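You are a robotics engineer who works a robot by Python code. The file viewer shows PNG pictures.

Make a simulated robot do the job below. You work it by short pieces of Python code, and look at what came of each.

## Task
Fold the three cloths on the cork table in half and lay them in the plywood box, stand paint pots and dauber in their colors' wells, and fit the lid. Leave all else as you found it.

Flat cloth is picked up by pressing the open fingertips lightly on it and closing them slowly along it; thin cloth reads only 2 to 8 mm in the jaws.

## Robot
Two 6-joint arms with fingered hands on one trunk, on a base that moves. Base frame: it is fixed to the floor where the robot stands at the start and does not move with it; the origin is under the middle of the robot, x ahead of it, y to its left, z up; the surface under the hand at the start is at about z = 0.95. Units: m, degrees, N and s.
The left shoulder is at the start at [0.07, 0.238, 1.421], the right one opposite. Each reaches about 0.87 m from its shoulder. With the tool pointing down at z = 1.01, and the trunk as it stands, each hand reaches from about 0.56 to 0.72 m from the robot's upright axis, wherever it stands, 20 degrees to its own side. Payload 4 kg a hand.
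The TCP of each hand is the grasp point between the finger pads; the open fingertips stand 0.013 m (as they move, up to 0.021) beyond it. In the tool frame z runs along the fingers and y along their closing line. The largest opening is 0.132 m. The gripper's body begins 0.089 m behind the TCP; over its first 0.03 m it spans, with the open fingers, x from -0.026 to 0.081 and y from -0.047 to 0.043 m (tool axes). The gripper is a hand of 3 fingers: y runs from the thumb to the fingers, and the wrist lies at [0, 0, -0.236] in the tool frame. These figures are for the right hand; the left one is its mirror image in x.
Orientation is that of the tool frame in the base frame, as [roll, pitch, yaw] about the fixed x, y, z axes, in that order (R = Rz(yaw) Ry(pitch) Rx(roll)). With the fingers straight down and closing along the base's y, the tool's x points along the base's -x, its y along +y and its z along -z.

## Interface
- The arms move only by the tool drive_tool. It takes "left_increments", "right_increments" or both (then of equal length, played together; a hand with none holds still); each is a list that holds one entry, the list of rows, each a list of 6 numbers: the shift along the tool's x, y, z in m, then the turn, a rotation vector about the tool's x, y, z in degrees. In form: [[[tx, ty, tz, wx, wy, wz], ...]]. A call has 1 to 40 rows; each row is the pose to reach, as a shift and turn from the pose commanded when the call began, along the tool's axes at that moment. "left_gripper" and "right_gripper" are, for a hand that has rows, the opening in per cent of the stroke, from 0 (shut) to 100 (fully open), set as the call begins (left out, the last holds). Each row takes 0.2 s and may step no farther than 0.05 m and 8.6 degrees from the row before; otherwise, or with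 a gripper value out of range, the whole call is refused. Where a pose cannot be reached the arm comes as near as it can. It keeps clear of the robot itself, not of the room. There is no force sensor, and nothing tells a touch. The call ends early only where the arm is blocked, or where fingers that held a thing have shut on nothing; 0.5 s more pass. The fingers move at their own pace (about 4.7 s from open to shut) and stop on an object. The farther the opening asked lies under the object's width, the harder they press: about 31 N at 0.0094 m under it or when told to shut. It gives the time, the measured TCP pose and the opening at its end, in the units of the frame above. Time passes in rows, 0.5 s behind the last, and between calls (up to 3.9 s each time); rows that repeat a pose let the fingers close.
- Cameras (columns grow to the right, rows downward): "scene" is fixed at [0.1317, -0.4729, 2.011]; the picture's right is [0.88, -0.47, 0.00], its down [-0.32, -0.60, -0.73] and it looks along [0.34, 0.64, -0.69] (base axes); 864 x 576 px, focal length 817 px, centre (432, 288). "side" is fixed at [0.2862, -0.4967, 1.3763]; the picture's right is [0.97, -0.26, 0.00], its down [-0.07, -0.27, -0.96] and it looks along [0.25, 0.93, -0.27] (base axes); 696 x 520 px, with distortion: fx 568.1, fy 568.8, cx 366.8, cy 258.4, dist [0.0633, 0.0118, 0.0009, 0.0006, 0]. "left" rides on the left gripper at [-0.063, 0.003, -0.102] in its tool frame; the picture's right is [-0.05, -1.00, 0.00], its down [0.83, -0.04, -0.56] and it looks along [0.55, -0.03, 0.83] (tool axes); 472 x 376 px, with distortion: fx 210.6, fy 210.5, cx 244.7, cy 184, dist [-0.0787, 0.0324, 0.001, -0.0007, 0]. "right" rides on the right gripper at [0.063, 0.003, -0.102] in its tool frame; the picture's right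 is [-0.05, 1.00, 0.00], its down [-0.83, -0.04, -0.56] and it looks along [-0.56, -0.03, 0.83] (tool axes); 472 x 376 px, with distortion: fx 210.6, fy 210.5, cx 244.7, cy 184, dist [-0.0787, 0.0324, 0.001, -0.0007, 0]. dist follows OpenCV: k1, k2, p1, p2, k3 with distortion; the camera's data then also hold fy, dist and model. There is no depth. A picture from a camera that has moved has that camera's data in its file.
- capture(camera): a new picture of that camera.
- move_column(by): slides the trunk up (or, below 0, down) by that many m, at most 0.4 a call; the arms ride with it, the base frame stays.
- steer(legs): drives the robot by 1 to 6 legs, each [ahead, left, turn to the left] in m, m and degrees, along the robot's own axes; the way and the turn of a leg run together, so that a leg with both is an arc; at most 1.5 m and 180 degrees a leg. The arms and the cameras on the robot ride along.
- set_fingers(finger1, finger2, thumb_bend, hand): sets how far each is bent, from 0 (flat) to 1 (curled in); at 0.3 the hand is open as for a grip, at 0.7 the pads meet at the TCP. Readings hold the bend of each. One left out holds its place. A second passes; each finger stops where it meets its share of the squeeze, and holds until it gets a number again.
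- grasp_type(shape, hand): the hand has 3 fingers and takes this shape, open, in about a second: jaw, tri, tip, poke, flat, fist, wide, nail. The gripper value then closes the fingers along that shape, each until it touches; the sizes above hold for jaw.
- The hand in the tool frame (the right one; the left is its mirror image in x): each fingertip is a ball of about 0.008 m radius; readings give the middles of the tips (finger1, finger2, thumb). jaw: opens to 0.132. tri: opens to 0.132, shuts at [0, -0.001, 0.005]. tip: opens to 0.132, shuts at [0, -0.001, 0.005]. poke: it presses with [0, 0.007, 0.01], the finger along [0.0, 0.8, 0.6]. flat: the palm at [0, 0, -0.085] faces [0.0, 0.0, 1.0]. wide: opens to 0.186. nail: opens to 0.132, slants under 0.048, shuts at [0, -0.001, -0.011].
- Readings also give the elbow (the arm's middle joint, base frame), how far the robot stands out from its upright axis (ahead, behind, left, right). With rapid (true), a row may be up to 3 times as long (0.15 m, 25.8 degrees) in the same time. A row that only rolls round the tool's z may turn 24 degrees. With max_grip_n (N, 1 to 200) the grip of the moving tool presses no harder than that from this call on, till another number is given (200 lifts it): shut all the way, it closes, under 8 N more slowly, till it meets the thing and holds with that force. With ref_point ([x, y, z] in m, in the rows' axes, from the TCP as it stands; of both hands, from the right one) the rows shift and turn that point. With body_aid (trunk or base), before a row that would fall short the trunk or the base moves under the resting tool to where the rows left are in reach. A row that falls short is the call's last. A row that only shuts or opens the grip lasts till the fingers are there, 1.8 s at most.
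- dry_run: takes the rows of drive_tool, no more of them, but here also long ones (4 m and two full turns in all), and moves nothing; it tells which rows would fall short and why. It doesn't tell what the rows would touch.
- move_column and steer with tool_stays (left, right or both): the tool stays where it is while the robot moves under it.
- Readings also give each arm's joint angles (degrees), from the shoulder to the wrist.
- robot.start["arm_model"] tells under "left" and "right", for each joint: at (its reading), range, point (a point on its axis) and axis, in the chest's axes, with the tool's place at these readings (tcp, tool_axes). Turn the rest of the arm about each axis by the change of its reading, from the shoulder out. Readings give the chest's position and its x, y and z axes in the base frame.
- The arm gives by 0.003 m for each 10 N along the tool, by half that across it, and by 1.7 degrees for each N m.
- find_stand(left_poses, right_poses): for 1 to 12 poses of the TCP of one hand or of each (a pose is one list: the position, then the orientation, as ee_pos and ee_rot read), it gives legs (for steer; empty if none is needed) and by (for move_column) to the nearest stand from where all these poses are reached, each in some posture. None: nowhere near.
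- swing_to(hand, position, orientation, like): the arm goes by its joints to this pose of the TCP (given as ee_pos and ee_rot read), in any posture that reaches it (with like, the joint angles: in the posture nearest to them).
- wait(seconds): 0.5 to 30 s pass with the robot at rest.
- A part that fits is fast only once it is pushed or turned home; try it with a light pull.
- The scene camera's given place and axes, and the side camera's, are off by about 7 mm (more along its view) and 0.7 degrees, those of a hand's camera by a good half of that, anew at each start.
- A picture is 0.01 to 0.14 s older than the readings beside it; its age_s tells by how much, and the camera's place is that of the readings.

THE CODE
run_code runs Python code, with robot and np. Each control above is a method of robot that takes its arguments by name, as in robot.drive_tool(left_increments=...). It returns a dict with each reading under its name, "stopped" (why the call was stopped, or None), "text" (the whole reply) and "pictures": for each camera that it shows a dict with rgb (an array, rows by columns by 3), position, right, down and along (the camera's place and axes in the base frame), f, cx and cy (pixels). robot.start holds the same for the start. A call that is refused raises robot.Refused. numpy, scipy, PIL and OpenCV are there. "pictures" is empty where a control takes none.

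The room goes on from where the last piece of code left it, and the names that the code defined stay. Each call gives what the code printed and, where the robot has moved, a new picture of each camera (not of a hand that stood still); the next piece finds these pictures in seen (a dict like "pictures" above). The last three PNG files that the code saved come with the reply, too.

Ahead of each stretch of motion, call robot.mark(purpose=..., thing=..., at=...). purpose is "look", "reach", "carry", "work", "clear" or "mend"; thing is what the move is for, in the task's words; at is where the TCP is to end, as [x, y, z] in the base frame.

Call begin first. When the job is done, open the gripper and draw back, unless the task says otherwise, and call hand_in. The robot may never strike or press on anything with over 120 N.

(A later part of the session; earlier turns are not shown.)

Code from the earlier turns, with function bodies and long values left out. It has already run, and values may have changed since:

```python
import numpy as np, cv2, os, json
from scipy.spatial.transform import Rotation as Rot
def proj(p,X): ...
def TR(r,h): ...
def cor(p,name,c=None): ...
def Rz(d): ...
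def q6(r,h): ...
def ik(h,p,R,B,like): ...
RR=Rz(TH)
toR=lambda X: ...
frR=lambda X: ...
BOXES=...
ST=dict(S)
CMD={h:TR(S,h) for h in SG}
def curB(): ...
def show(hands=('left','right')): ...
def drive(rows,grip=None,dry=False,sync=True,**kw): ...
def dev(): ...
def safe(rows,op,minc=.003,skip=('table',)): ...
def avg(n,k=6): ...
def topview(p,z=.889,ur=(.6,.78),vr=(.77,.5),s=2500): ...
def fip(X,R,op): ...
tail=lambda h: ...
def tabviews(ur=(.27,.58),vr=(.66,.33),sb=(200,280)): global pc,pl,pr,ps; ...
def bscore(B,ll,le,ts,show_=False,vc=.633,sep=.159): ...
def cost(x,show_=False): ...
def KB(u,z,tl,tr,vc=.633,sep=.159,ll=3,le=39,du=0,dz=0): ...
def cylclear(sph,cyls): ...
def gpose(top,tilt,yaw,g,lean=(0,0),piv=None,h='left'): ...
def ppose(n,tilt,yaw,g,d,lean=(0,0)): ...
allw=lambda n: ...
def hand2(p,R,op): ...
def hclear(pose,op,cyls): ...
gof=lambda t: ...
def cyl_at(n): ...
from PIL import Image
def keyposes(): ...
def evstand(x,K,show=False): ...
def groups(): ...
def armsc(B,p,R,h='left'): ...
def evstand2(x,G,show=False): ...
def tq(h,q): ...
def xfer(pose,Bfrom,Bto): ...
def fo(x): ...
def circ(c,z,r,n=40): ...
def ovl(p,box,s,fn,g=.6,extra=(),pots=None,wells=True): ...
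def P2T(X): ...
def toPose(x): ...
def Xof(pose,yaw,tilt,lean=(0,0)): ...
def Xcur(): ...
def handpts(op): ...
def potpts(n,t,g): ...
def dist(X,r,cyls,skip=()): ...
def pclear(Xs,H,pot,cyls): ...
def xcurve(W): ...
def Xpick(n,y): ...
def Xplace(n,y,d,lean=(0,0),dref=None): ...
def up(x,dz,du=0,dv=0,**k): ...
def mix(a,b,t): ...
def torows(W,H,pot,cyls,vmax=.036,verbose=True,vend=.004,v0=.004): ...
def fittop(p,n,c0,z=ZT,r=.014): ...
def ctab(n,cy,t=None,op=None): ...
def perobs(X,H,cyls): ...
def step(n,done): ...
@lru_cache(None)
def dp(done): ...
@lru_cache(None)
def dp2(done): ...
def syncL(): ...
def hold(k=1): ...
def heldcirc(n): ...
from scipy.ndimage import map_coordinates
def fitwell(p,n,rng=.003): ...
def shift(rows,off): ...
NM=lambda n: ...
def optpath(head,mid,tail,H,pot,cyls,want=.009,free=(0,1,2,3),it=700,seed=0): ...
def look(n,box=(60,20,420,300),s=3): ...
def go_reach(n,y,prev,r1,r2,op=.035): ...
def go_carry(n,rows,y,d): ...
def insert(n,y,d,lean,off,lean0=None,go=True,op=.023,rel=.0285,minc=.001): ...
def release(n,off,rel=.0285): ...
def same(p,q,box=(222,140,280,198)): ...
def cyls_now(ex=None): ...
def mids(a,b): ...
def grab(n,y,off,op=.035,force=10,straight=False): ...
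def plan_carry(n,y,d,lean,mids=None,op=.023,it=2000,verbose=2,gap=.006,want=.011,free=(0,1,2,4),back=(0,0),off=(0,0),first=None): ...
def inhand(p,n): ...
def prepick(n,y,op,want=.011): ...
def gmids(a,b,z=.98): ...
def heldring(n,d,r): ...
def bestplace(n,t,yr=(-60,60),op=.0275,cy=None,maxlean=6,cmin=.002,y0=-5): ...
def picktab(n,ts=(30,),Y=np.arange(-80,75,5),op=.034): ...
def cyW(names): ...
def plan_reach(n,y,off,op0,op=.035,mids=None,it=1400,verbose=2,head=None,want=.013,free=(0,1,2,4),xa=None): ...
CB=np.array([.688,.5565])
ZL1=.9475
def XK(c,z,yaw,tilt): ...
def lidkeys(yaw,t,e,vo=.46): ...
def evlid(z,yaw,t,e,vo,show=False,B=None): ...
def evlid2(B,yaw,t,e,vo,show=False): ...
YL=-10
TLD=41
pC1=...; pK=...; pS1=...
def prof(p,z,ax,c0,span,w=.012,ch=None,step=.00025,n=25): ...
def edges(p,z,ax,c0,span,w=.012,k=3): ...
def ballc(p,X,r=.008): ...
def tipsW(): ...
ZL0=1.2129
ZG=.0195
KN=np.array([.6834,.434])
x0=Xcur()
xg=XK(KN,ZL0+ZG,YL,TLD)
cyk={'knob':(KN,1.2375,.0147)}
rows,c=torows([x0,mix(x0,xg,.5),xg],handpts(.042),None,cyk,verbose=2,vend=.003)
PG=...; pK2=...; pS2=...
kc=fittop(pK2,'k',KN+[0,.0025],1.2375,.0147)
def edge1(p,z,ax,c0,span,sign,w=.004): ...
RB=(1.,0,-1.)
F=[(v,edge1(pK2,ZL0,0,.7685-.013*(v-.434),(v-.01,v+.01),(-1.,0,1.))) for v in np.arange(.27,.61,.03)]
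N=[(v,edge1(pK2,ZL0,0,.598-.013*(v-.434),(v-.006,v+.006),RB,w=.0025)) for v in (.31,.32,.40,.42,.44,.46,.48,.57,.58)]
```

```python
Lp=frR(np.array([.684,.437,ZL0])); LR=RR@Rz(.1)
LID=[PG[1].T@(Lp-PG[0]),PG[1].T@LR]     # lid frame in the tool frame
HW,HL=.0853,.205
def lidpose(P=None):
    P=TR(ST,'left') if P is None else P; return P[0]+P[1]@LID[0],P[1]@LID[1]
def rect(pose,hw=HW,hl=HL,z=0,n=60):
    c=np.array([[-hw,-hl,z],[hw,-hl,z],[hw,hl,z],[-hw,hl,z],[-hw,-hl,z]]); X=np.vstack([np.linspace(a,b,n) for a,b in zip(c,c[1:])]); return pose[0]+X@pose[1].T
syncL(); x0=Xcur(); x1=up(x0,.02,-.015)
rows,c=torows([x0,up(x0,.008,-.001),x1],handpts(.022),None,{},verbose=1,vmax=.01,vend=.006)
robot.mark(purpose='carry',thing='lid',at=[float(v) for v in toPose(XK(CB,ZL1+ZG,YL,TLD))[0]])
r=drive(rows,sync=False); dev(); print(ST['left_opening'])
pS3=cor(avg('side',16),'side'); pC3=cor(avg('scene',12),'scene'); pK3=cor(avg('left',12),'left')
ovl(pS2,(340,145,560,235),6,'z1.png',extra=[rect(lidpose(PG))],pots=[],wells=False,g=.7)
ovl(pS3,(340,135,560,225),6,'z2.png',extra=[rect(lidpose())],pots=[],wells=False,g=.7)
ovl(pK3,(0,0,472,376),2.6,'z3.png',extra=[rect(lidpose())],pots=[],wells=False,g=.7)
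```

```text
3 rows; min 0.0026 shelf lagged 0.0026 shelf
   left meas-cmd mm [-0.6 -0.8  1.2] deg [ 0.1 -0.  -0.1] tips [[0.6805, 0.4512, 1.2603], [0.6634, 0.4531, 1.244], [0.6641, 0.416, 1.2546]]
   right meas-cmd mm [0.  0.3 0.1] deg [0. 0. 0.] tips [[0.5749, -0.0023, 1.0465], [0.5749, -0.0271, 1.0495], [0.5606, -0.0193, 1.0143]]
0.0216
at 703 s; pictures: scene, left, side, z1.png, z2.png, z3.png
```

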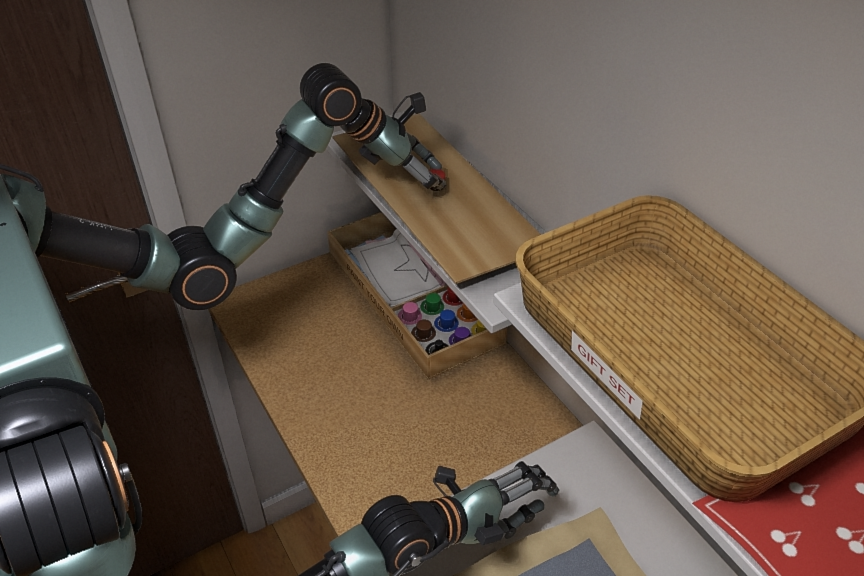

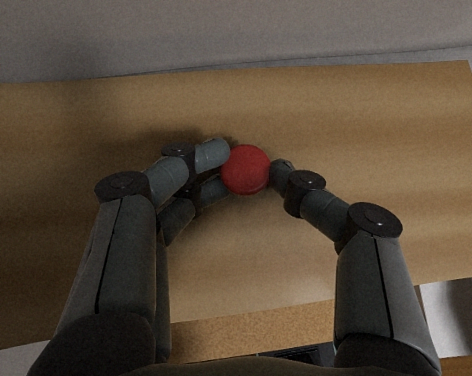

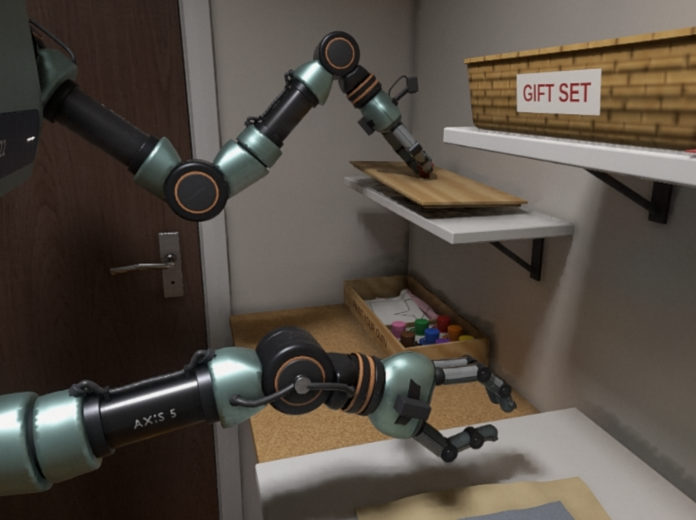

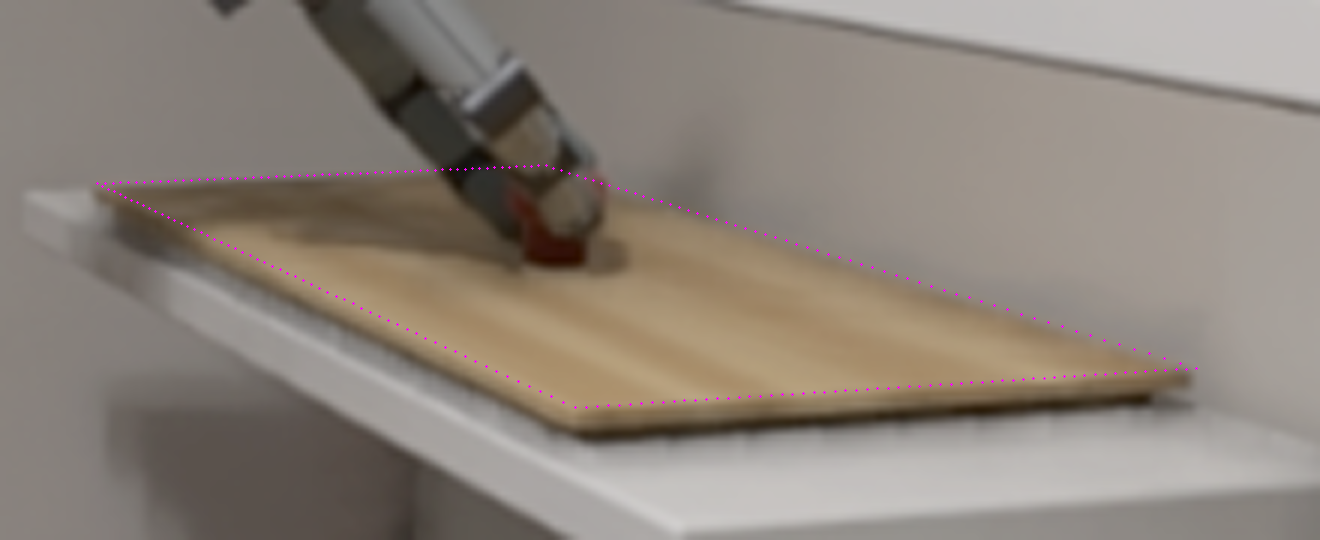

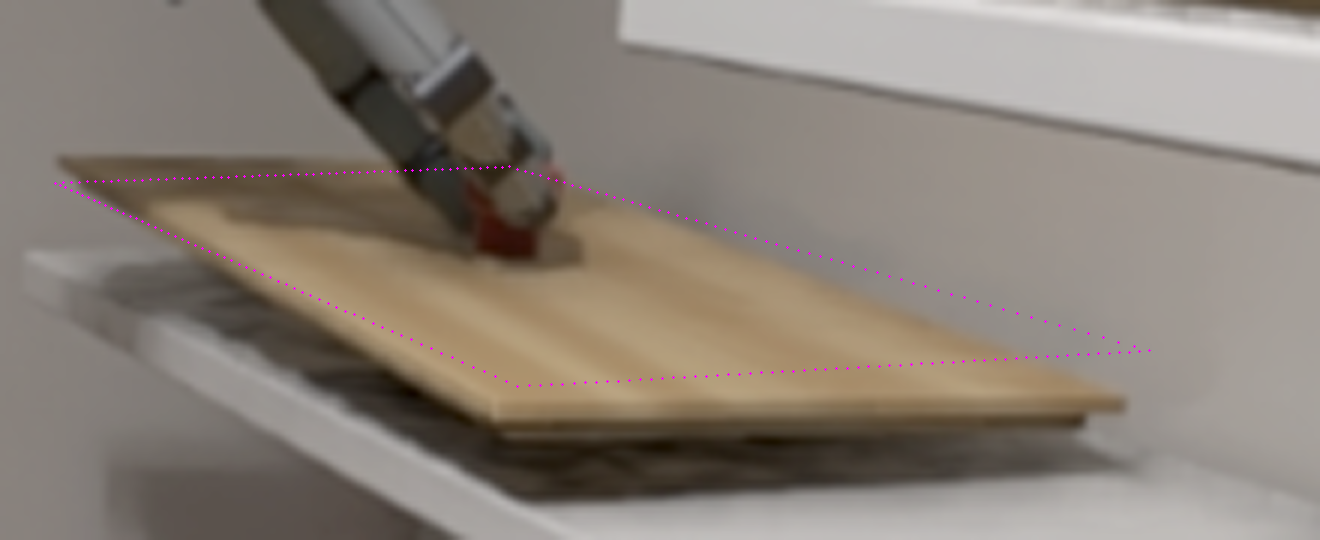

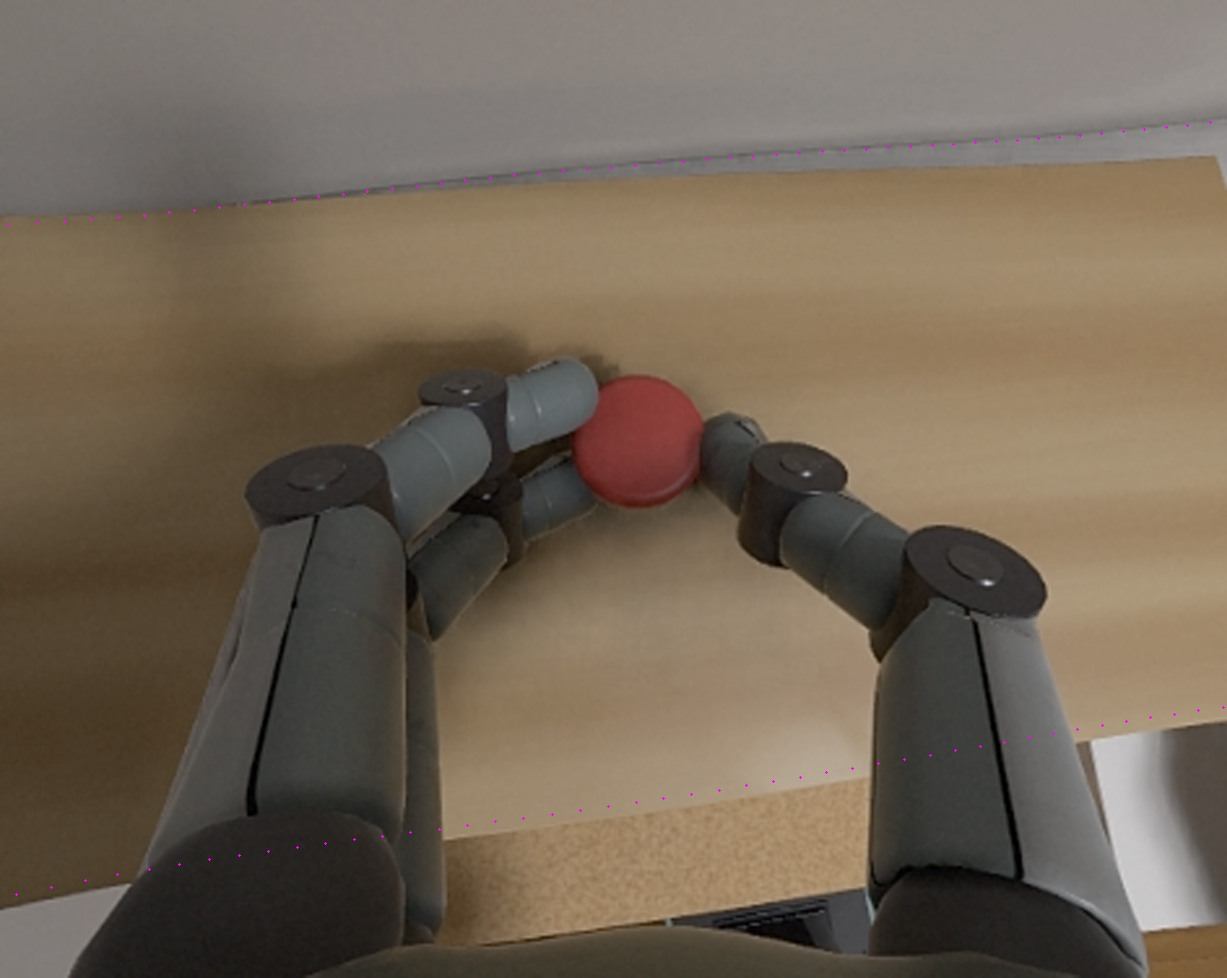

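```python
from scipy.optimize import least_squares
def dpose(pose,x,piv=np.array([0,0,.0195])):
    D=Rot.from_rotvec(np.radians(x[3:])).as_matrix(); return pose[0]+pose[1]@(x[:3]+piv-D@piv),pose[1]@D
def lidfeats():
    F=[]
    for y in np.arange(-.19,.151,.012): F.append(('far',[HW,y,0],[1,0,0]))
    for y in list(np.arange(-.135,-.112,.006))+list(np.arange(-.045,.046,.008))+list(np.arange(.128,.15,.006)): F.append(('near',[-HW,y,0],[-1,0,0]))
    for a in np.radians(list(range(-60,31,10))+list(range(170,251,10))): F.append(('knob',[.0147*np.cos(a),.0147*np.sin(a),.0236],[np.cos(a),np.sin(a),0]))
    for x in np.arange(.04,.081,.008): F.append(('right',[x,-HL,0],[0,-1,0]))
    return F
FE=lidfeats()
def meas(p,pose,rng=4,F=FE):
    im=np.log(cv2.GaussianBlur(p['rgb'].astype(np.float32),(0,0),.5)+8); O=[]
    for nm,X,nr in F:
        X=np.array(X); a=proj(p,np.array([pose[0]+pose[1]@X,pose[0]+pose[1]@(X+.001*np.array(nr)),pose[0]+pose[1]@(X+.001*np.cross([0,0,1.],nr))]))
        tg=a[2]-a[0]; tg/=np.linalg.norm(tg); nn=np.array([tg[1],-tg[0]]); nn*=np.sign(nn@(a[1]-a[0]))
        if not(3<a[0][0]<468 and 3<a[0][1]<372): O.append(None); continue
        s=np.arange(-rng,rng+.01,.25); Q=a[0]+s[:,None,None]*nn+(np.arange(-2,3)*(1 if nm!='knob' else .3))[None,:,None]*tg
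        P=np.array([map_coordinates(im[...,k],[Q[...,1].ravel(),Q[...,0].ravel()],order=1,mode='nearest').reshape(Q.shape[:2]).mean(1) for k in range(3)]).T
        if nm=='knob': g=np.gradient(P@[-1,1,0])
        elif nm=='near': g=np.linalg.norm(np.gradient(P,axis=0),axis=1)
        else: g=np.gradient(P@[-1,0,1])
        i=g[1:-1].argmax()+1; d=s[i]+.125*(g[i-1]-g[i+1])/(g[i-1]-2*g[i]+g[i+1]-1e-12)
        O.append((a[0]+d*nn,nn,g[i],np.clip(d,-rng,rng)))
    return O
def fitlid(p,pose,bias=None,rngs=(10,5,3,2.5),verbose=True):
    for rng in rngs:
        O=meas(p,pose,rng); I=[i for i,o in enumerate(O) if o is not None and o[2]>.008]; X=np.array([FE[i][1] for i in I]); U=np.array([O[i][0] for i in I]); Nn=np.array([O[i][1] for i in I])
        b=np.array([0 if bias is None else bias[i] for i in I])
        def res(x):
            q=dpose(pose,x*[.001,.001,.001,1,1,1]); return np.r_[((U-proj(p,q[0]+X@q[1].T))*Nn).sum(1)-b,x*.02]
        r=least_squares(res,np.zeros(6),loss='cauchy',f_scale=.4); pose=dpose(pose,r.x*[.001,.001,.001,1,1,1])
    if verbose: print('   pts',len(I),'median res',np.median(np.abs(r.fun[:-6])).round(2),{nm:np.round(np.mean([f for f,i in zip(r.fun,I) if FE[i][0]==nm] or [0]),2) for nm in('far','near','knob','right')})
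    return pose
def desc(pose): return toR(pose[0]).round(4),np.degrees(Rot.from_matrix(RR.T@pose[1]).as_rotvec()).round(2)
L2=fitlid(pK2,lidpose(PG),rngs=(2.5,2)); print('on shelf',desc(L2),'assumed',desc(lidpose(PG)))
L3=fitlid(pK3,dpose(lidpose(),np.r_[0,0,0,1.8,3,-1.])); print('lifted',desc(L3),'rigid',desc(lidpose()))
ovl(pS3,(340,135,560,225),6,'z1.png',extra=[rect(L3)],pots=[],wells=False,g=.7)
ovl(pC3,(320,100,560,300),5,'z2.png',extra=[rect(L3)],pots=[],wells=False,g=.7)
ovl(pK3,(0,0,472,376),2.6,'z3.png',extra=[rect(L3)],pots=[],wells=False,g=.7)
```

```text
pts 67 median res 0.18 {'far': np.float64(0.04), 'near': np.float64(-0.45), 'knob': np.float64(-0.15), 'right': np.float64(0.0)}
on shelf (array([0.6838, 0.4368, 1.2141]), array([-0.49,  0.57, -0.12])) assumed (array([0.684 , 0.437 , 1.2129]), array([0. , 0. , 0.1]))
   pts 68 median res 0.18 {'far': np.float64(-0.0), 'near': np.float64(-0.03), 'knob': np.float64(0.09), 'right': np.float64(0.0)}
lifted (array([0.6676, 0.437 , 1.2346]), array([ 1.87,  2.72, -0.89])) rigid (array([0.6684, 0.4362, 1.2341]), array([ 0.15, -0.03,  0.03]))
at 703 s; pictures: z1.png, z2.png, z3.png
```

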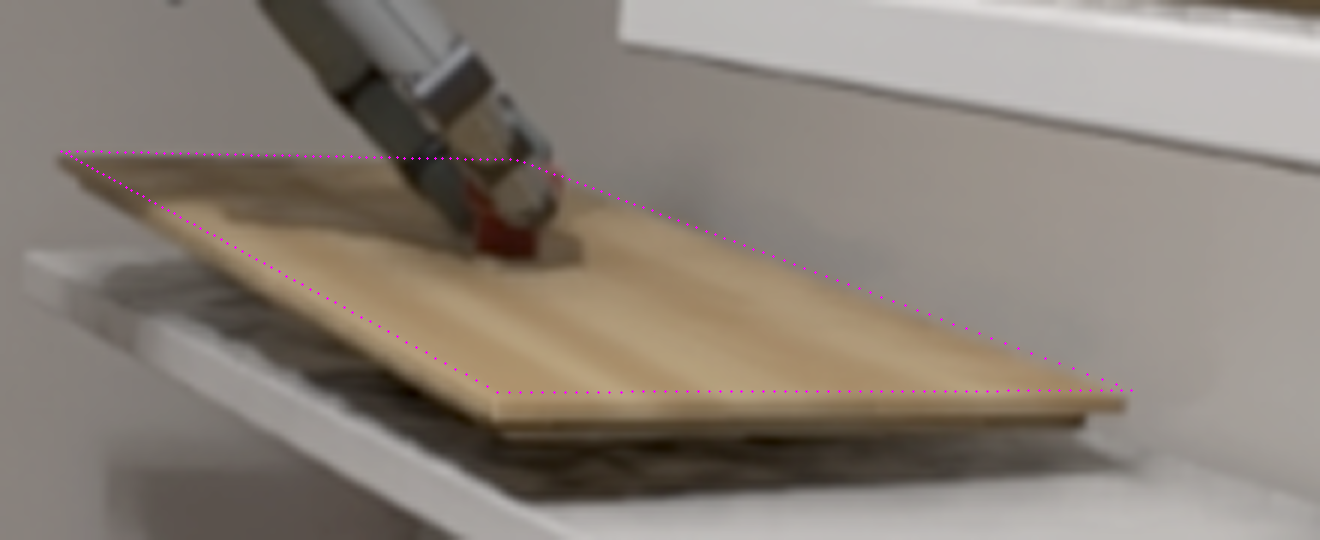

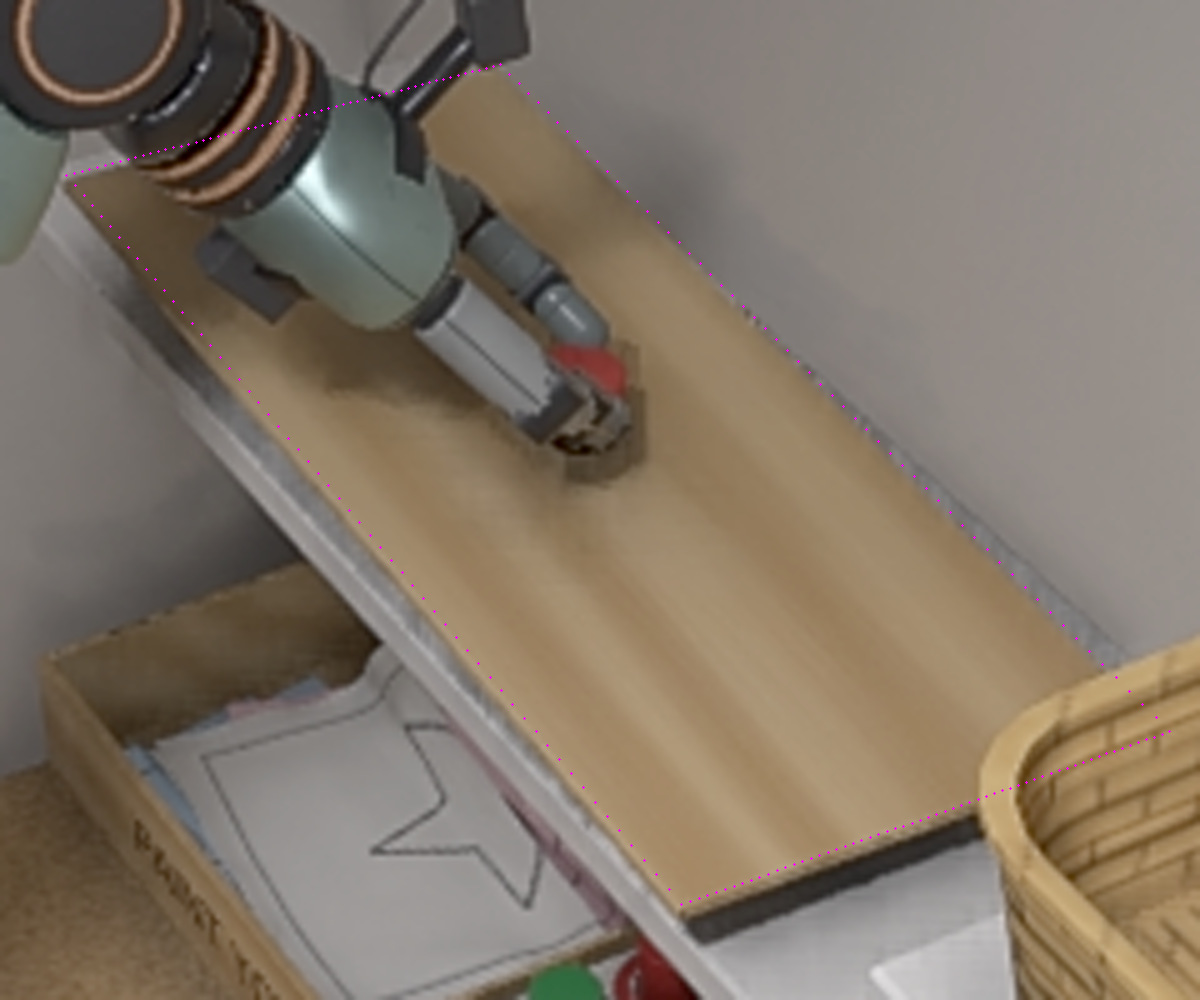

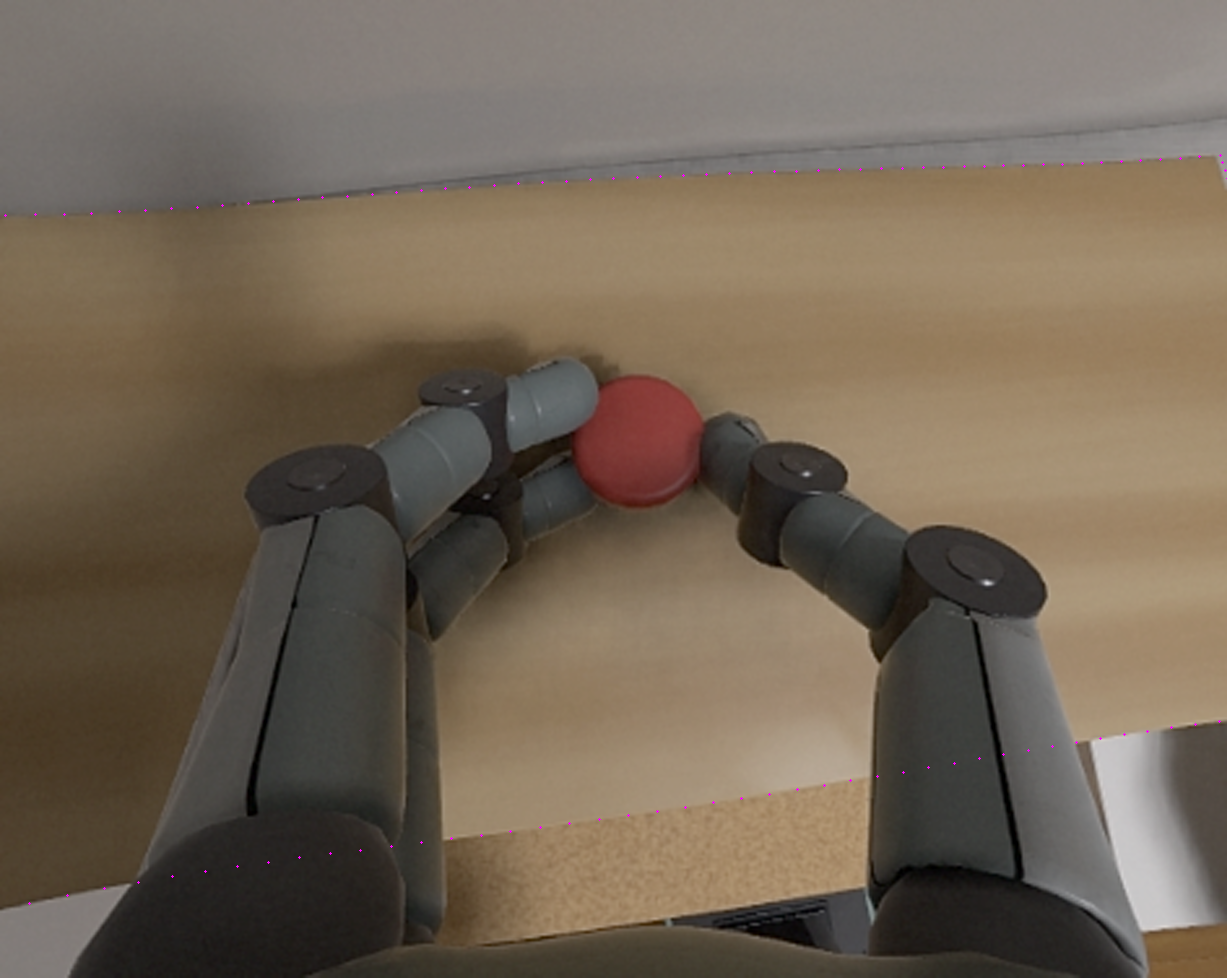

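```python
def setlid(L):
    P=TR(ST,'left'); LID[0]=P[1].T@(L[0]-P[0]); LID[1]=P[1].T@L[1]
HL=.204; FE=lidfeats(); L3=fitlid(pK3,L3,rngs=(3,2.5)); print(desc(L3)); setlid(L3)
def handfor(c,rv=(0,0,0)):
    LR_=RR@Rot.from_rotvec(np.radians(rv)).as_matrix(); R_=LR_@LID[1].T; return frR(np.array(c,float))-R_@LID[0],R_
def XP(P):
    old=CMD['left']; CMD['left']=P; x=Xcur(); CMD['left']=old; return x
def lidpts():
    X=np.vstack([rect((np.zeros(3),np.eye(3)),z=0,n=18),rect((np.zeros(3),np.eye(3)),HW-.006,HL-.006,z=-.0085,n=18)]); return LID[0]+X@LID[1].T
def pclear(Xs,H,pot,cyls):
    p,R=P2T(Xs); c,nm=dist(p[:,None]+np.einsum('nij,mj->nmi',R,H[0]),H[1],cyls)
    if pot is not None:
        c2,nm2=dist(p[:,None]+np.einsum('nij,mj->nmi',R,pot),0,cyls,skip=('back',))
        nm=[a if x<y else 'lid:'+b for a,b,x,y in zip(nm,nm2,c,c2)]; c=np.minimum(c,c2)
    return c,nm
BOXES['shelf']=([0.59,0.157,1.182],[0.79,0.715,1.204])
BOXES['lidzone']=([.601,.351,.88],[.775,.763,.9445])
syncL(); x0=Xcur(); xe=XP(handfor([.684,.557,.9655],(0,0,.05))); print(x0.round(3),xe.round(3))
H=handpts(.022); LP=lidpts()
m=[XP(handfor(c,rv)) for c,rv in (([.56,.475,1.236],(.5,0,0)),([.487,.515,1.205],(0,-3,0)),([.487,.535,1.13],(0,-3,0)),([.56,.55,1.02],(0,-1,0)),([.645,.556,.974],(0,0,0)))]
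W=optpath([x0],m,[xe],H,LP,{},want=.02,it=1600,free=(0,2))
rows,c=torows(W,H,LP,{},verbose=2,vmax=.03)
bz=BOXES.pop('lidzone'); ok=safe(rows,.022,minc=.008,skip=()); BOXES['lidzone']=bz
Q=q6(ST,'left'); 
for P in rows['left']: Q=ik('left',*P,curB(),Q); print(Q.round(0),end=' ')
print(min(toR(rect(lidpose(P)))[:,0].max()*-1+.779 for P in rows['left']))
```

```text
pts 68 median res 0.18 {'far': np.float64(-0.0), 'near': np.float64(-0.03), 'knob': np.float64(0.09), 'right': np.float64(0.0)}
(array([0.6676, 0.437 , 1.2346]), array([ 1.87,  2.72, -0.89]))
[ 0.665  0.434  1.256 -9.666 41.     0.013  0.074] [ 0.681  0.555  0.987 -8.761 43.985  0.227  1.471]
22 rows; min 0.0119 lid:shelf lagged 0.0119 lid:shelf
    [0.6573 0.4363 1.2583] [-9.6 41.1  0.   0.2] 0.0145 lid:shelf
    [0.6404 0.4406 1.262 ] [-9.4 41.5  0.   0.3] 0.0194 lid:shelf
    [0.6149 0.4475 1.2661] [-9.2 42.   0.1  0.5] 0.0252 lid:shelf
    [0.5873 0.4561 1.2685] [-9.  42.6  0.1  0.8] 0.0296 lid:shelf
    [0.5601 0.466  1.2694] [-8.8 43.4  0.1  0.9] 0.0324 lid:shelf
    [0.5336 0.4775 1.2682] [-8.8 44.3  0.2  1. ] 0.033 lid:shelf
    [0.5094 0.4893 1.2579] [-8.8 45.3  0.2  1. ] 0.025 lid:shelf
    [0.4888 0.5011 1.2414] [-8.9 46.4  0.2  1. ] 0.0204 lid:shelf
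    [0.4772 0.5131 1.2184] [-8.9 47.   0.2  1. ] 0.0233 lid:shelf
    [0.4824 0.5217 1.1913] [-8.9 47.   0.2  1. ] 0.0196 lid:shelf
    [0.4923 0.5275 1.1647] [-8.9 47.   0.2  1. ] 0.0352 lid:shelf
    [0.5038 0.5326 1.1386] [-8.9 47.   0.2  1. ] 0.0474 lid:wall
    [0.5172 0.5374 1.1134] [-8.9 46.7  0.2  1.1] 0.0426 lid:wall
    [0.5331 0.5415 1.0895] [-8.9 46.2  0.2  1.1] 0.0385 lid:wall
    [0.5511 0.5451 1.0671] [-8.8 45.5  0.2  1.2] 0.035 lid:wall
    [0.5714 0.5481 1.0467] [-8.8 45.   0.2  1.3] 0.0293 shelf
    [0.5944 0.5507 1.0293] [-8.8 44.5  0.2  1.4] 0.0201 shelf
    [0.6192 0.5528 1.0144] [-8.8 44.1  0.2  1.4] 0.0273 lid:wall
    [0.6429 0.5541 1.0023] [-8.8 44.   0.2  1.5] 0.026 lid:wall
    [0.6613 0.5547 0.9941] [-8.8 44.   0.2  1.5] 0.0195 lid:lidzone
    [0.674  0.555  0.9892] [-8.8 44.   0.2  1.5] 0.0146 lid:lidzone
    [0.6808 0.555  0.9871] [-8.8 44.   0.2  1.5] 0.0125 lid:lidzone
  rows 22 {'left': [(0.0201, 'shelf', 'cam', 16), (5.5, 5, array([  29.,    8.,  125.,   17., -109.,   91.]))]} between (0.336, 'sh', 'sh', 0)
[ 44.  -4.  94.   3. -98.  83.] [  42.   -3.   99.    4. -100.   83.] [  39.   -2.  106.    5. -103.   84.] [  36.    0.  113.    8. -106.   85.] [  33.    3.  119.   11. -109.   88.] [  29.    8.  125.   17. -109.   91.] [  24.   15.  131.   23. -107.   97.] [  17.   24.  135.   29. -100.  103.] [  9.  33. 136.  33. -91. 107.] [  5.  34. 134.  33. -84. 106.] [  3.  33. 130.  31. -80. 103.] [  2.  30. 126.  29. -76.  99.] [  2.  27. 121.  28. -72.  95.] [  4.  24. 115.  27. -70.  91.] [  6.  22. 108.  27. -67.  88.] [  9.  19. 101.  26. -65.  84.] [ 13.  17.  94.  26. -62.  81.] [ 17.  15.  86.  25. -60.  78.] [ 21.  14.  78.  25. -57.  75.] [ 25.  13.  71.  25. -54.  73.] [ 28.  12.  66.  25. -52.  71.] [ 29.  12.  63.  25. -51.  70.]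 0.009521136253999418
at 703 s; pictures: scene, side
```

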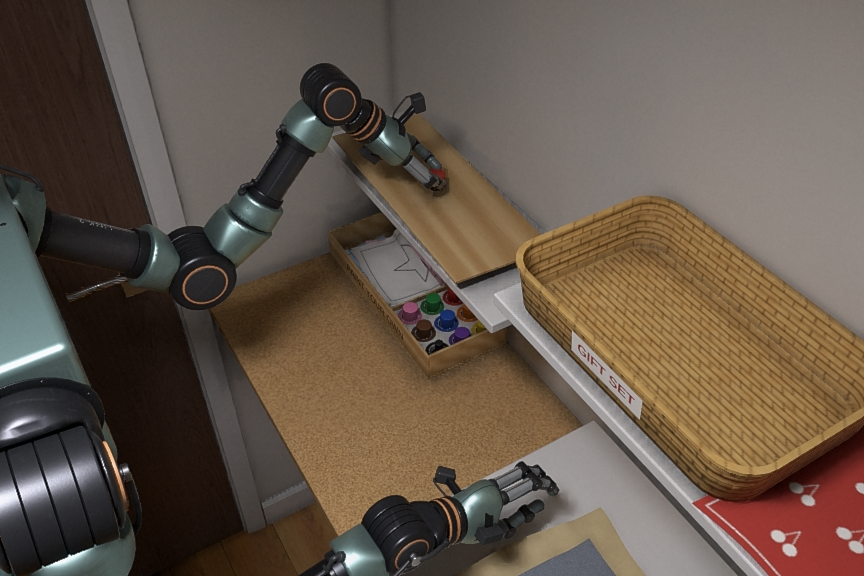

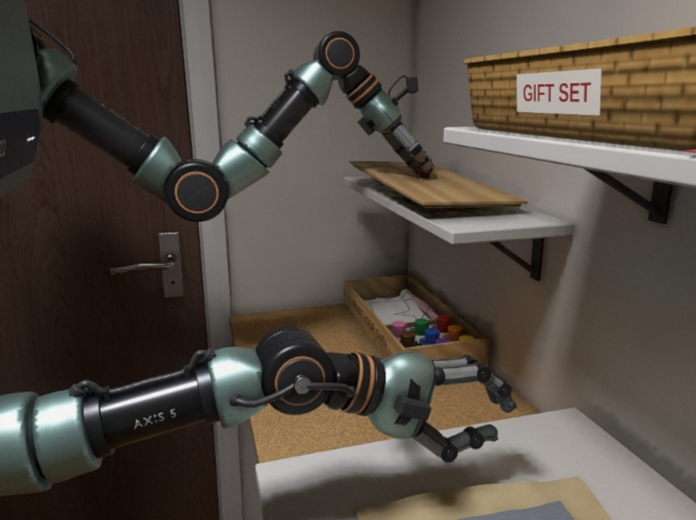

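```python
f=xcurve(W); T=np.linspace(0,1,500); X=f(T); k=np.argmax((X[:,2]<1.072)); Wc=list(X[:k+1][np.linspace(0,k,18).astype(int)])
rows,c=torows(Wc,H,LP,{},verbose=1,vmax=.03)
bz=BOXES.pop('lidzone'); ok=safe(rows,.022,minc=.008,skip=()); BOXES['lidzone']=bz
if ok and c>.01:
    robot.mark(purpose='carry',thing='lid',at=[float(v) for v in handfor([.6875,.557,.948])[0]])
    r=drive(rows,sync=False); dev(); print(ST['left_opening'])
    pK4=cor(avg('left',16),'left'); pS4=cor(avg('side',12),'side'); pC4=cor(avg('scene',8),'scene')
    print('rigid',desc(lidpose())); ovl(pK4,(0,0,472,376),2.6,'z1.png',extra=[rect(lidpose()),rect((frR(np.array([.6875,.557,.943])),RR),.086,.205)],pots=[],wells=False,g=.6)
```

```text
16 rows; min 0.0119 lid:shelf lagged 0.0119 lid:shelf
  rows 16 {'left': [(0.0339, 'shelf', 'tip', 0), (5.8, 5, array([  28.,    9.,  126.,   18., -109.,   92.]))]} between (0.336, 'sh', 'sh', 0)
   left meas-cmd mm [-0.6  1.1  0. ] deg [ 0.1 -0.1 -0.3] tips [[0.5614, 0.5626, 1.0762], [0.544, 0.5628, 1.0592], [0.546, 0.5272, 1.069]]
   right meas-cmd mm [0.  1.  0.3] deg [0. 0. 0.] tips [[0.5749, -0.0016, 1.0467], [0.5749, -0.0264, 1.0497], [0.5606, -0.0186, 1.0145]]
0.0216
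rigid (array([0.5507, 0.5475, 1.05  ]), array([ 0.1 , -1.76, -0.29]))
at 706 s; pictures: scene, left, side, z1.png
```

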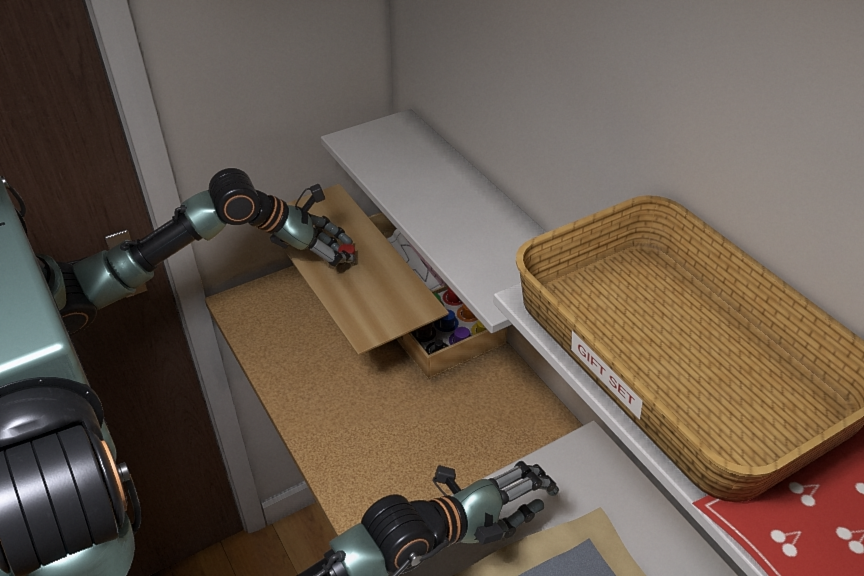

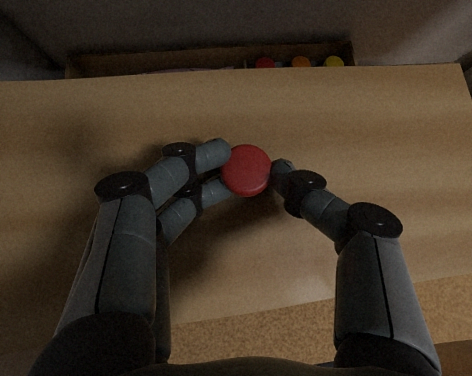

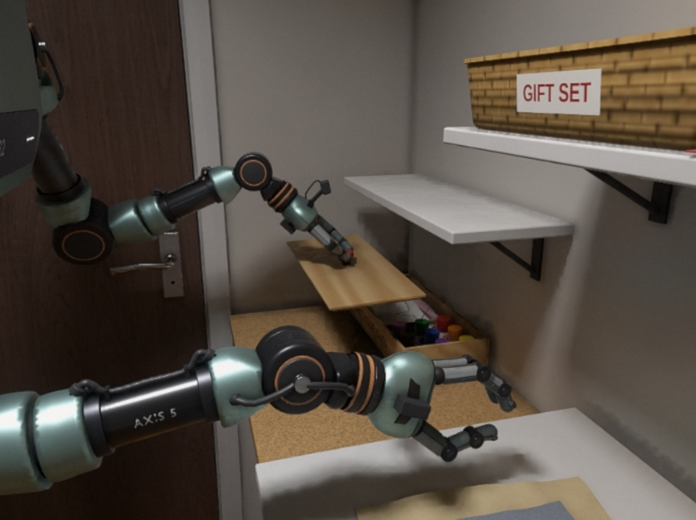

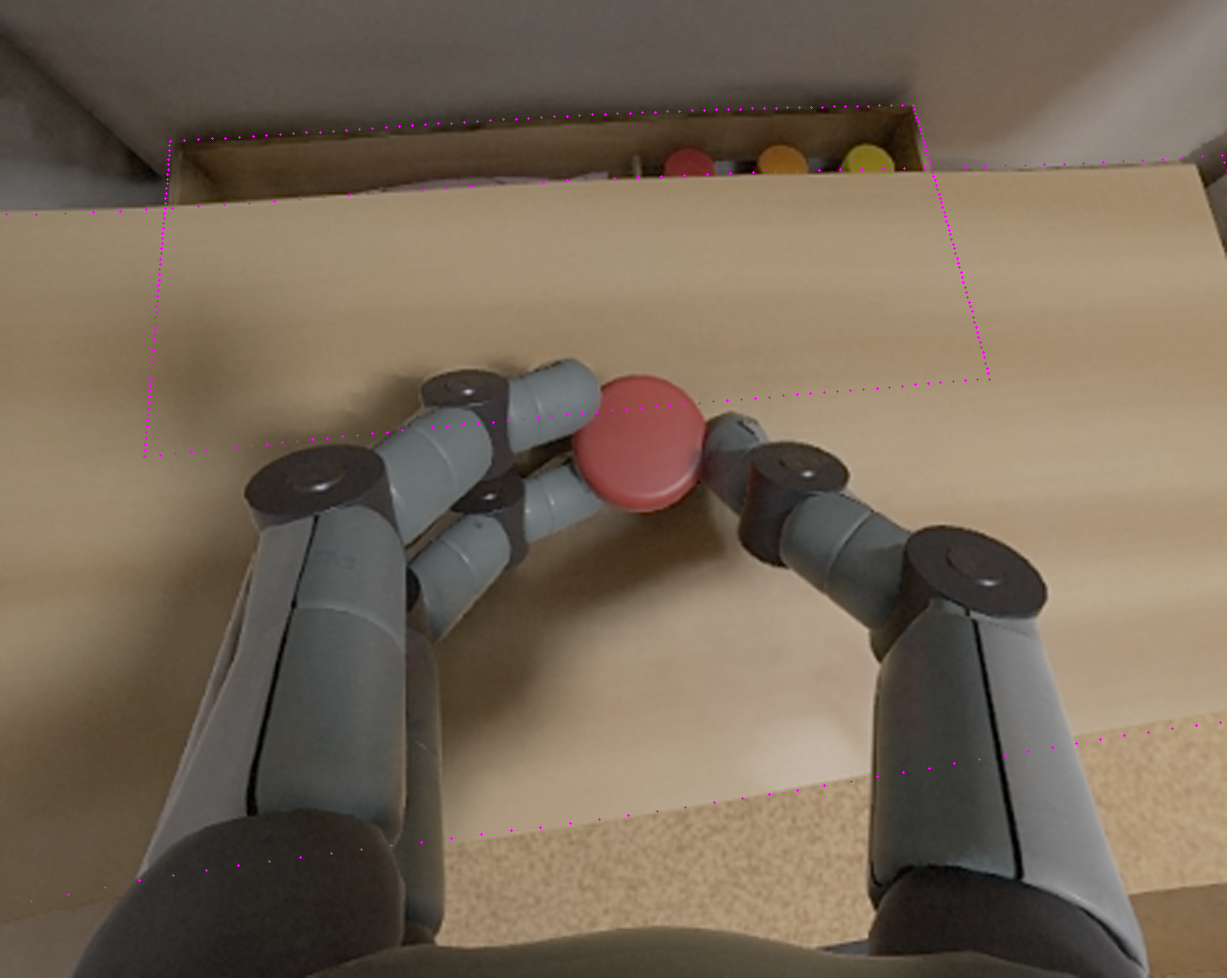

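```python
pK4=cor(avg('left',40),'left')
L4=fitlid(pK4,dpose(lidpose(),np.r_[0,0,0,1.5,0,.2]),rngs=(6,4,3,2.5)); print(desc(L4),'rigid',desc(lidpose()))
for z in (.943,.945):
    print(z,'back',[edges(pK4,z,0,.772,(v-.02,v+.02),w=.008,k=3) for v in (.39,.48,.56,.65,.72)])
    print('  left',edges(pK4,z,1,.76,(.735,.765),w=.012,k=4),'| right',edges(pK4,z,1,.355,(.735,.765),w=.012,k=4))
ovl(pK4,(50,40,110,90),14,'z1.png',extra=[rect((frR(np.array([.6875,.557,.943])),RR),.086,.205,n=120)],pots=[],wells=False,g=.45)
ovl(pK4,(315,25,375,75),14,'z2.png',extra=[rect((frR(np.array([.6875,.557,.943])),RR),.086,.205,n=120)],pots=[],wells=False,g=.45)
ovl(pS4,(270,220,450,325),7,'z3.png',extra=[rect(L4)],pots=[],wells=False,g=.7)
```

```text
pts 67 median res 0.2 {'far': np.float64(-0.02), 'near': np.float64(0.0), 'knob': np.float64(0.36), 'right': np.float64(-0.12)}
(array([0.5505, 0.5478, 1.0507]), array([ 1.5 , -2.07,  0.26])) rigid (array([0.5507, 0.5475, 1.05  ]), array([ 0.1 , -1.76, -0.29]))
0.943 back ['0.7660(+4) 0.7685(-7) 0.7792(+3)', '0.7685(-6) 0.7725(+4) 0.7770(+2)', '0.7678(-13) 0.7742(+3) 0.7788(+3)', '0.7678(-14) 0.7698(+5) 0.7788(+2)', '0.7675(-9) 0.7715(-12) 0.7738(+6)']
  left 0.7555(+9) 0.7590(+5) 0.7608(-16) 0.7625(+5) | right 0.3530(-6) 0.3573(-19) 0.3593(+4) 0.3623(-2)
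0.945 back ['0.7665(-6) 0.7730(+3) 0.7772(+3)', '0.7665(-7) 0.7705(+4) 0.7775(+2)', '0.7658(-13) 0.7722(+3) 0.7765(+3)', '0.7658(-14) 0.7678(+5) 0.7768(+2)', '0.7655(-9) 0.7695(-12) 0.7718(+6)']
  left 0.7540(+9) 0.7575(+5) 0.7592(-15) 0.7608(+5) | right 0.3548(-8) 0.3588(-18) 0.3608(+3) 0.3638(-2)
at 706 s; pictures: z1.png, z2.png, z3.png
```

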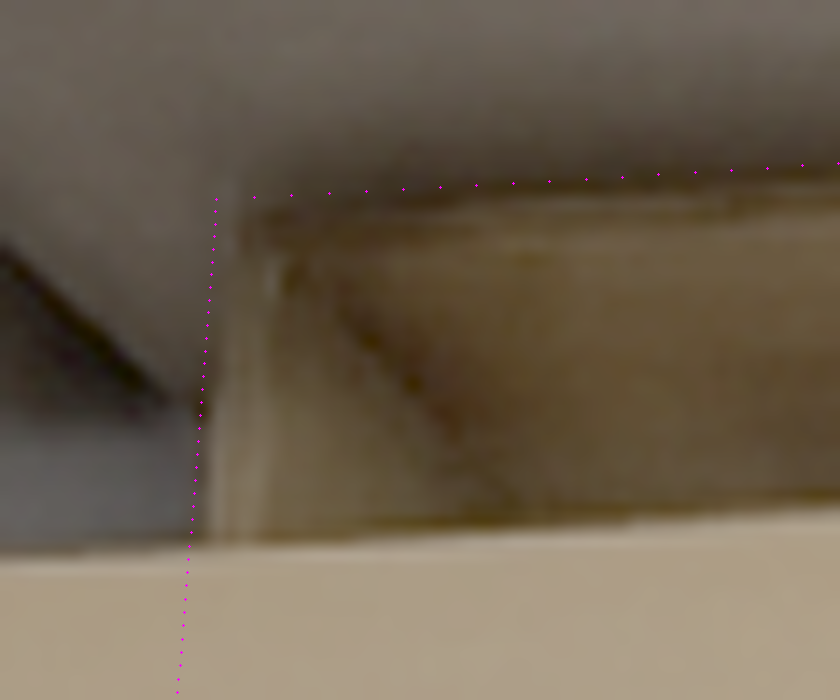

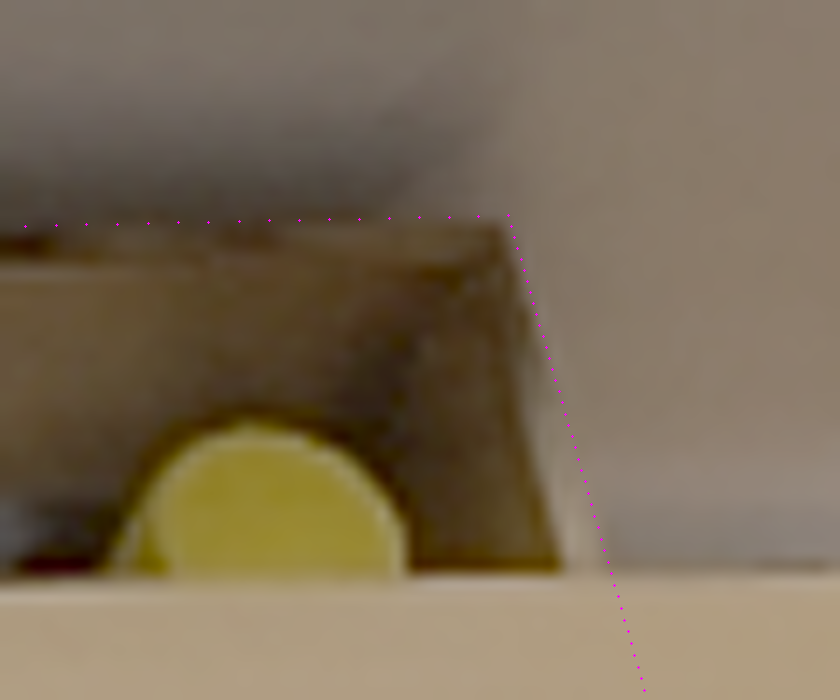

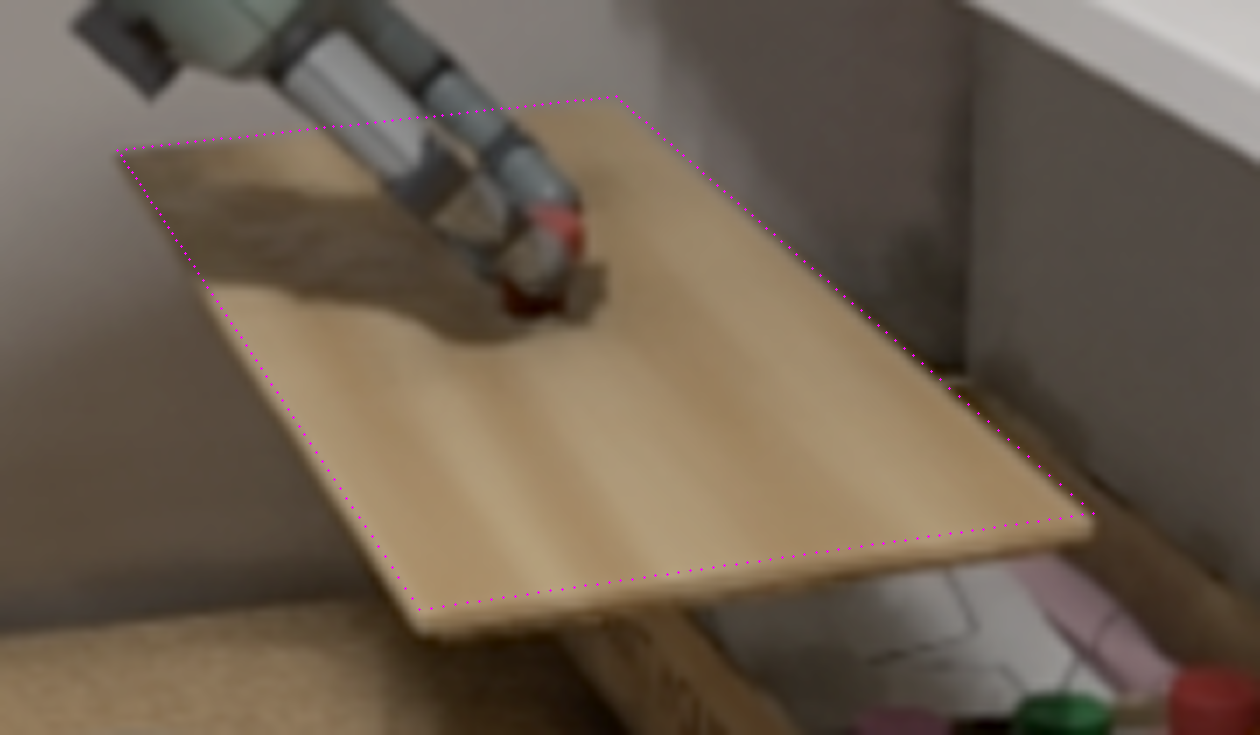

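```python
HW=.0858; FE=lidfeats(); L4=fitlid(pK4,L4,rngs=(3,2.5)); print(desc(L4)); setlid(L4); LP=lidpts()
CB=np.array([.6871,.5567]); BOXES['lidzone']=([.601,.352,.88],[.773,.761,.943])
syncL(); x0=Xcur(); xe=XP(handfor([CB[0]-.001,CB[1],.9615],(-.3,0,.05)))
m=[XP(handfor(c,rv)) for c,rv in (([.60,.553,1.003],(.3,-1,0)),([.655,.556,.971],(-.2,0,0)))]
W=optpath([x0],m,[xe],H,LP,{},want=.018,it=800,free=(0,2))
rows,c=torows(W,H,LP,{},verbose=2,vmax=.03,vend=.003)
bz=BOXES.pop('lidzone'); ok=safe(rows,.022,minc=.008,skip=()); BOXES['lidzone']=bz
def boxrect(z=.943,d=0): return rect((frR(np.r_[CB,z]),RR),HW-d,HL-d,n=80)
def lidviews(L,s=None,c_=None):
    s=cor(avg('side',20),'side'); c_=cor(avg('scene',14),'scene')
    ovl(s,(335,255,505,365),8,'z1.png',extra=[rect(L)],pots=[],wells=False,g=.6); ovl(c_,(318,200,518,385),6,'z2.png',extra=[rect(L)],pots=[],wells=False,g=.6); return s,c_
if ok and c>.006:
    r=drive(rows,sync=False); dev(); print(ST['left_opening'],ST['time'])
    pK5=cor(avg('left',24),'left'); L5=fitlid(pK5,lidpose(),rngs=(6,4,3,2.5)); print(desc(L5),'rigid',desc(lidpose()))
    pS5,pC5=lidviews(L5); ovl(pK5,(0,0,472,376),2.6,'z3.png',extra=[rect(L5)],pots=[],wells=False,g=.5)
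```

```text
pts 67 median res 0.28 {'far': np.float64(-0.17), 'near': np.float64(-0.02), 'knob': np.float64(0.31), 'right': np.float64(0.15)}
(array([0.5506, 0.5474, 1.0499]), array([ 1.44, -2.14,  0.28]))
9 rows; min 0.009 lid:lidzone lagged 0.0092 lid:bfront
    [0.5526 0.5463 1.0661] [-9.2 45.6  0.2  1.3] 0.0336 lid:wall
    [0.5649 0.5479 1.0552] [-9.3 45.4  0.3  1.6] 0.0323 lid:wall
    [0.5842 0.55   1.0397] [-9.4 45.1  0.3  2.1] 0.0208 shelf
    [0.607 0.552 1.024] [-9.4 44.7  0.4  2.5] 0.0197 shelf
    [0.6309 0.5536 1.0104] [-9.4 44.2  0.5  2.8] 0.0271 lid:wall
    [0.6519 0.5546 0.9995] [-9.4 43.9  0.5  3. ] 0.0256 lid:bfront
    [0.6676 0.5552 0.9912] [-9.3 43.9  0.5  3.1] 0.0171 lid:lidzone
    [0.678  0.5554 0.9858] [-9.3 43.9  0.5  3.1] 0.0116 lid:lidzone
    [0.6831 0.5555 0.9833] [-9.3 43.9  0.5  3.1] 0.009 lid:lidzone
  rows 9 {'left': [(0.0197, 'shelf', 'cam', 3), (26.0, 5, array([ 24.,  14.,  73.,  27., -56.,  73.]))]} between (0.336, 'sh', 'sh', 0)
   left meas-cmd mm [0.2 0.2 0. ] deg [0.2 0.2 0.2] tips [[0.698, 0.5729, 0.987], [0.68, 0.5727, 0.9707], [0.6823, 0.5374, 0.9813]]
   right meas-cmd mm [0.2 0.9 0.2] deg [0. 0. 0.] tips [[0.5751, -0.0017, 1.0466], [0.5751, -0.0266, 1.0496], [0.5608, -0.0187, 1.0144]]
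0.0216 708.5
   pts 70 median res 0.26 {'far': np.float64(-0.35), 'near': np.float64(-0.01), 'knob': np.float64(0.4), 'right': np.float64(0.13)}
(array([0.6862, 0.5569, 0.961 ]), array([0.3 , 0.44, 0.26])) rigid (array([0.6862, 0.557 , 0.9615]), array([-0.06,  0.17,  0.22]))
at 708 s; pictures: scene, left, side, z1.png, z2.png, z3.png
```

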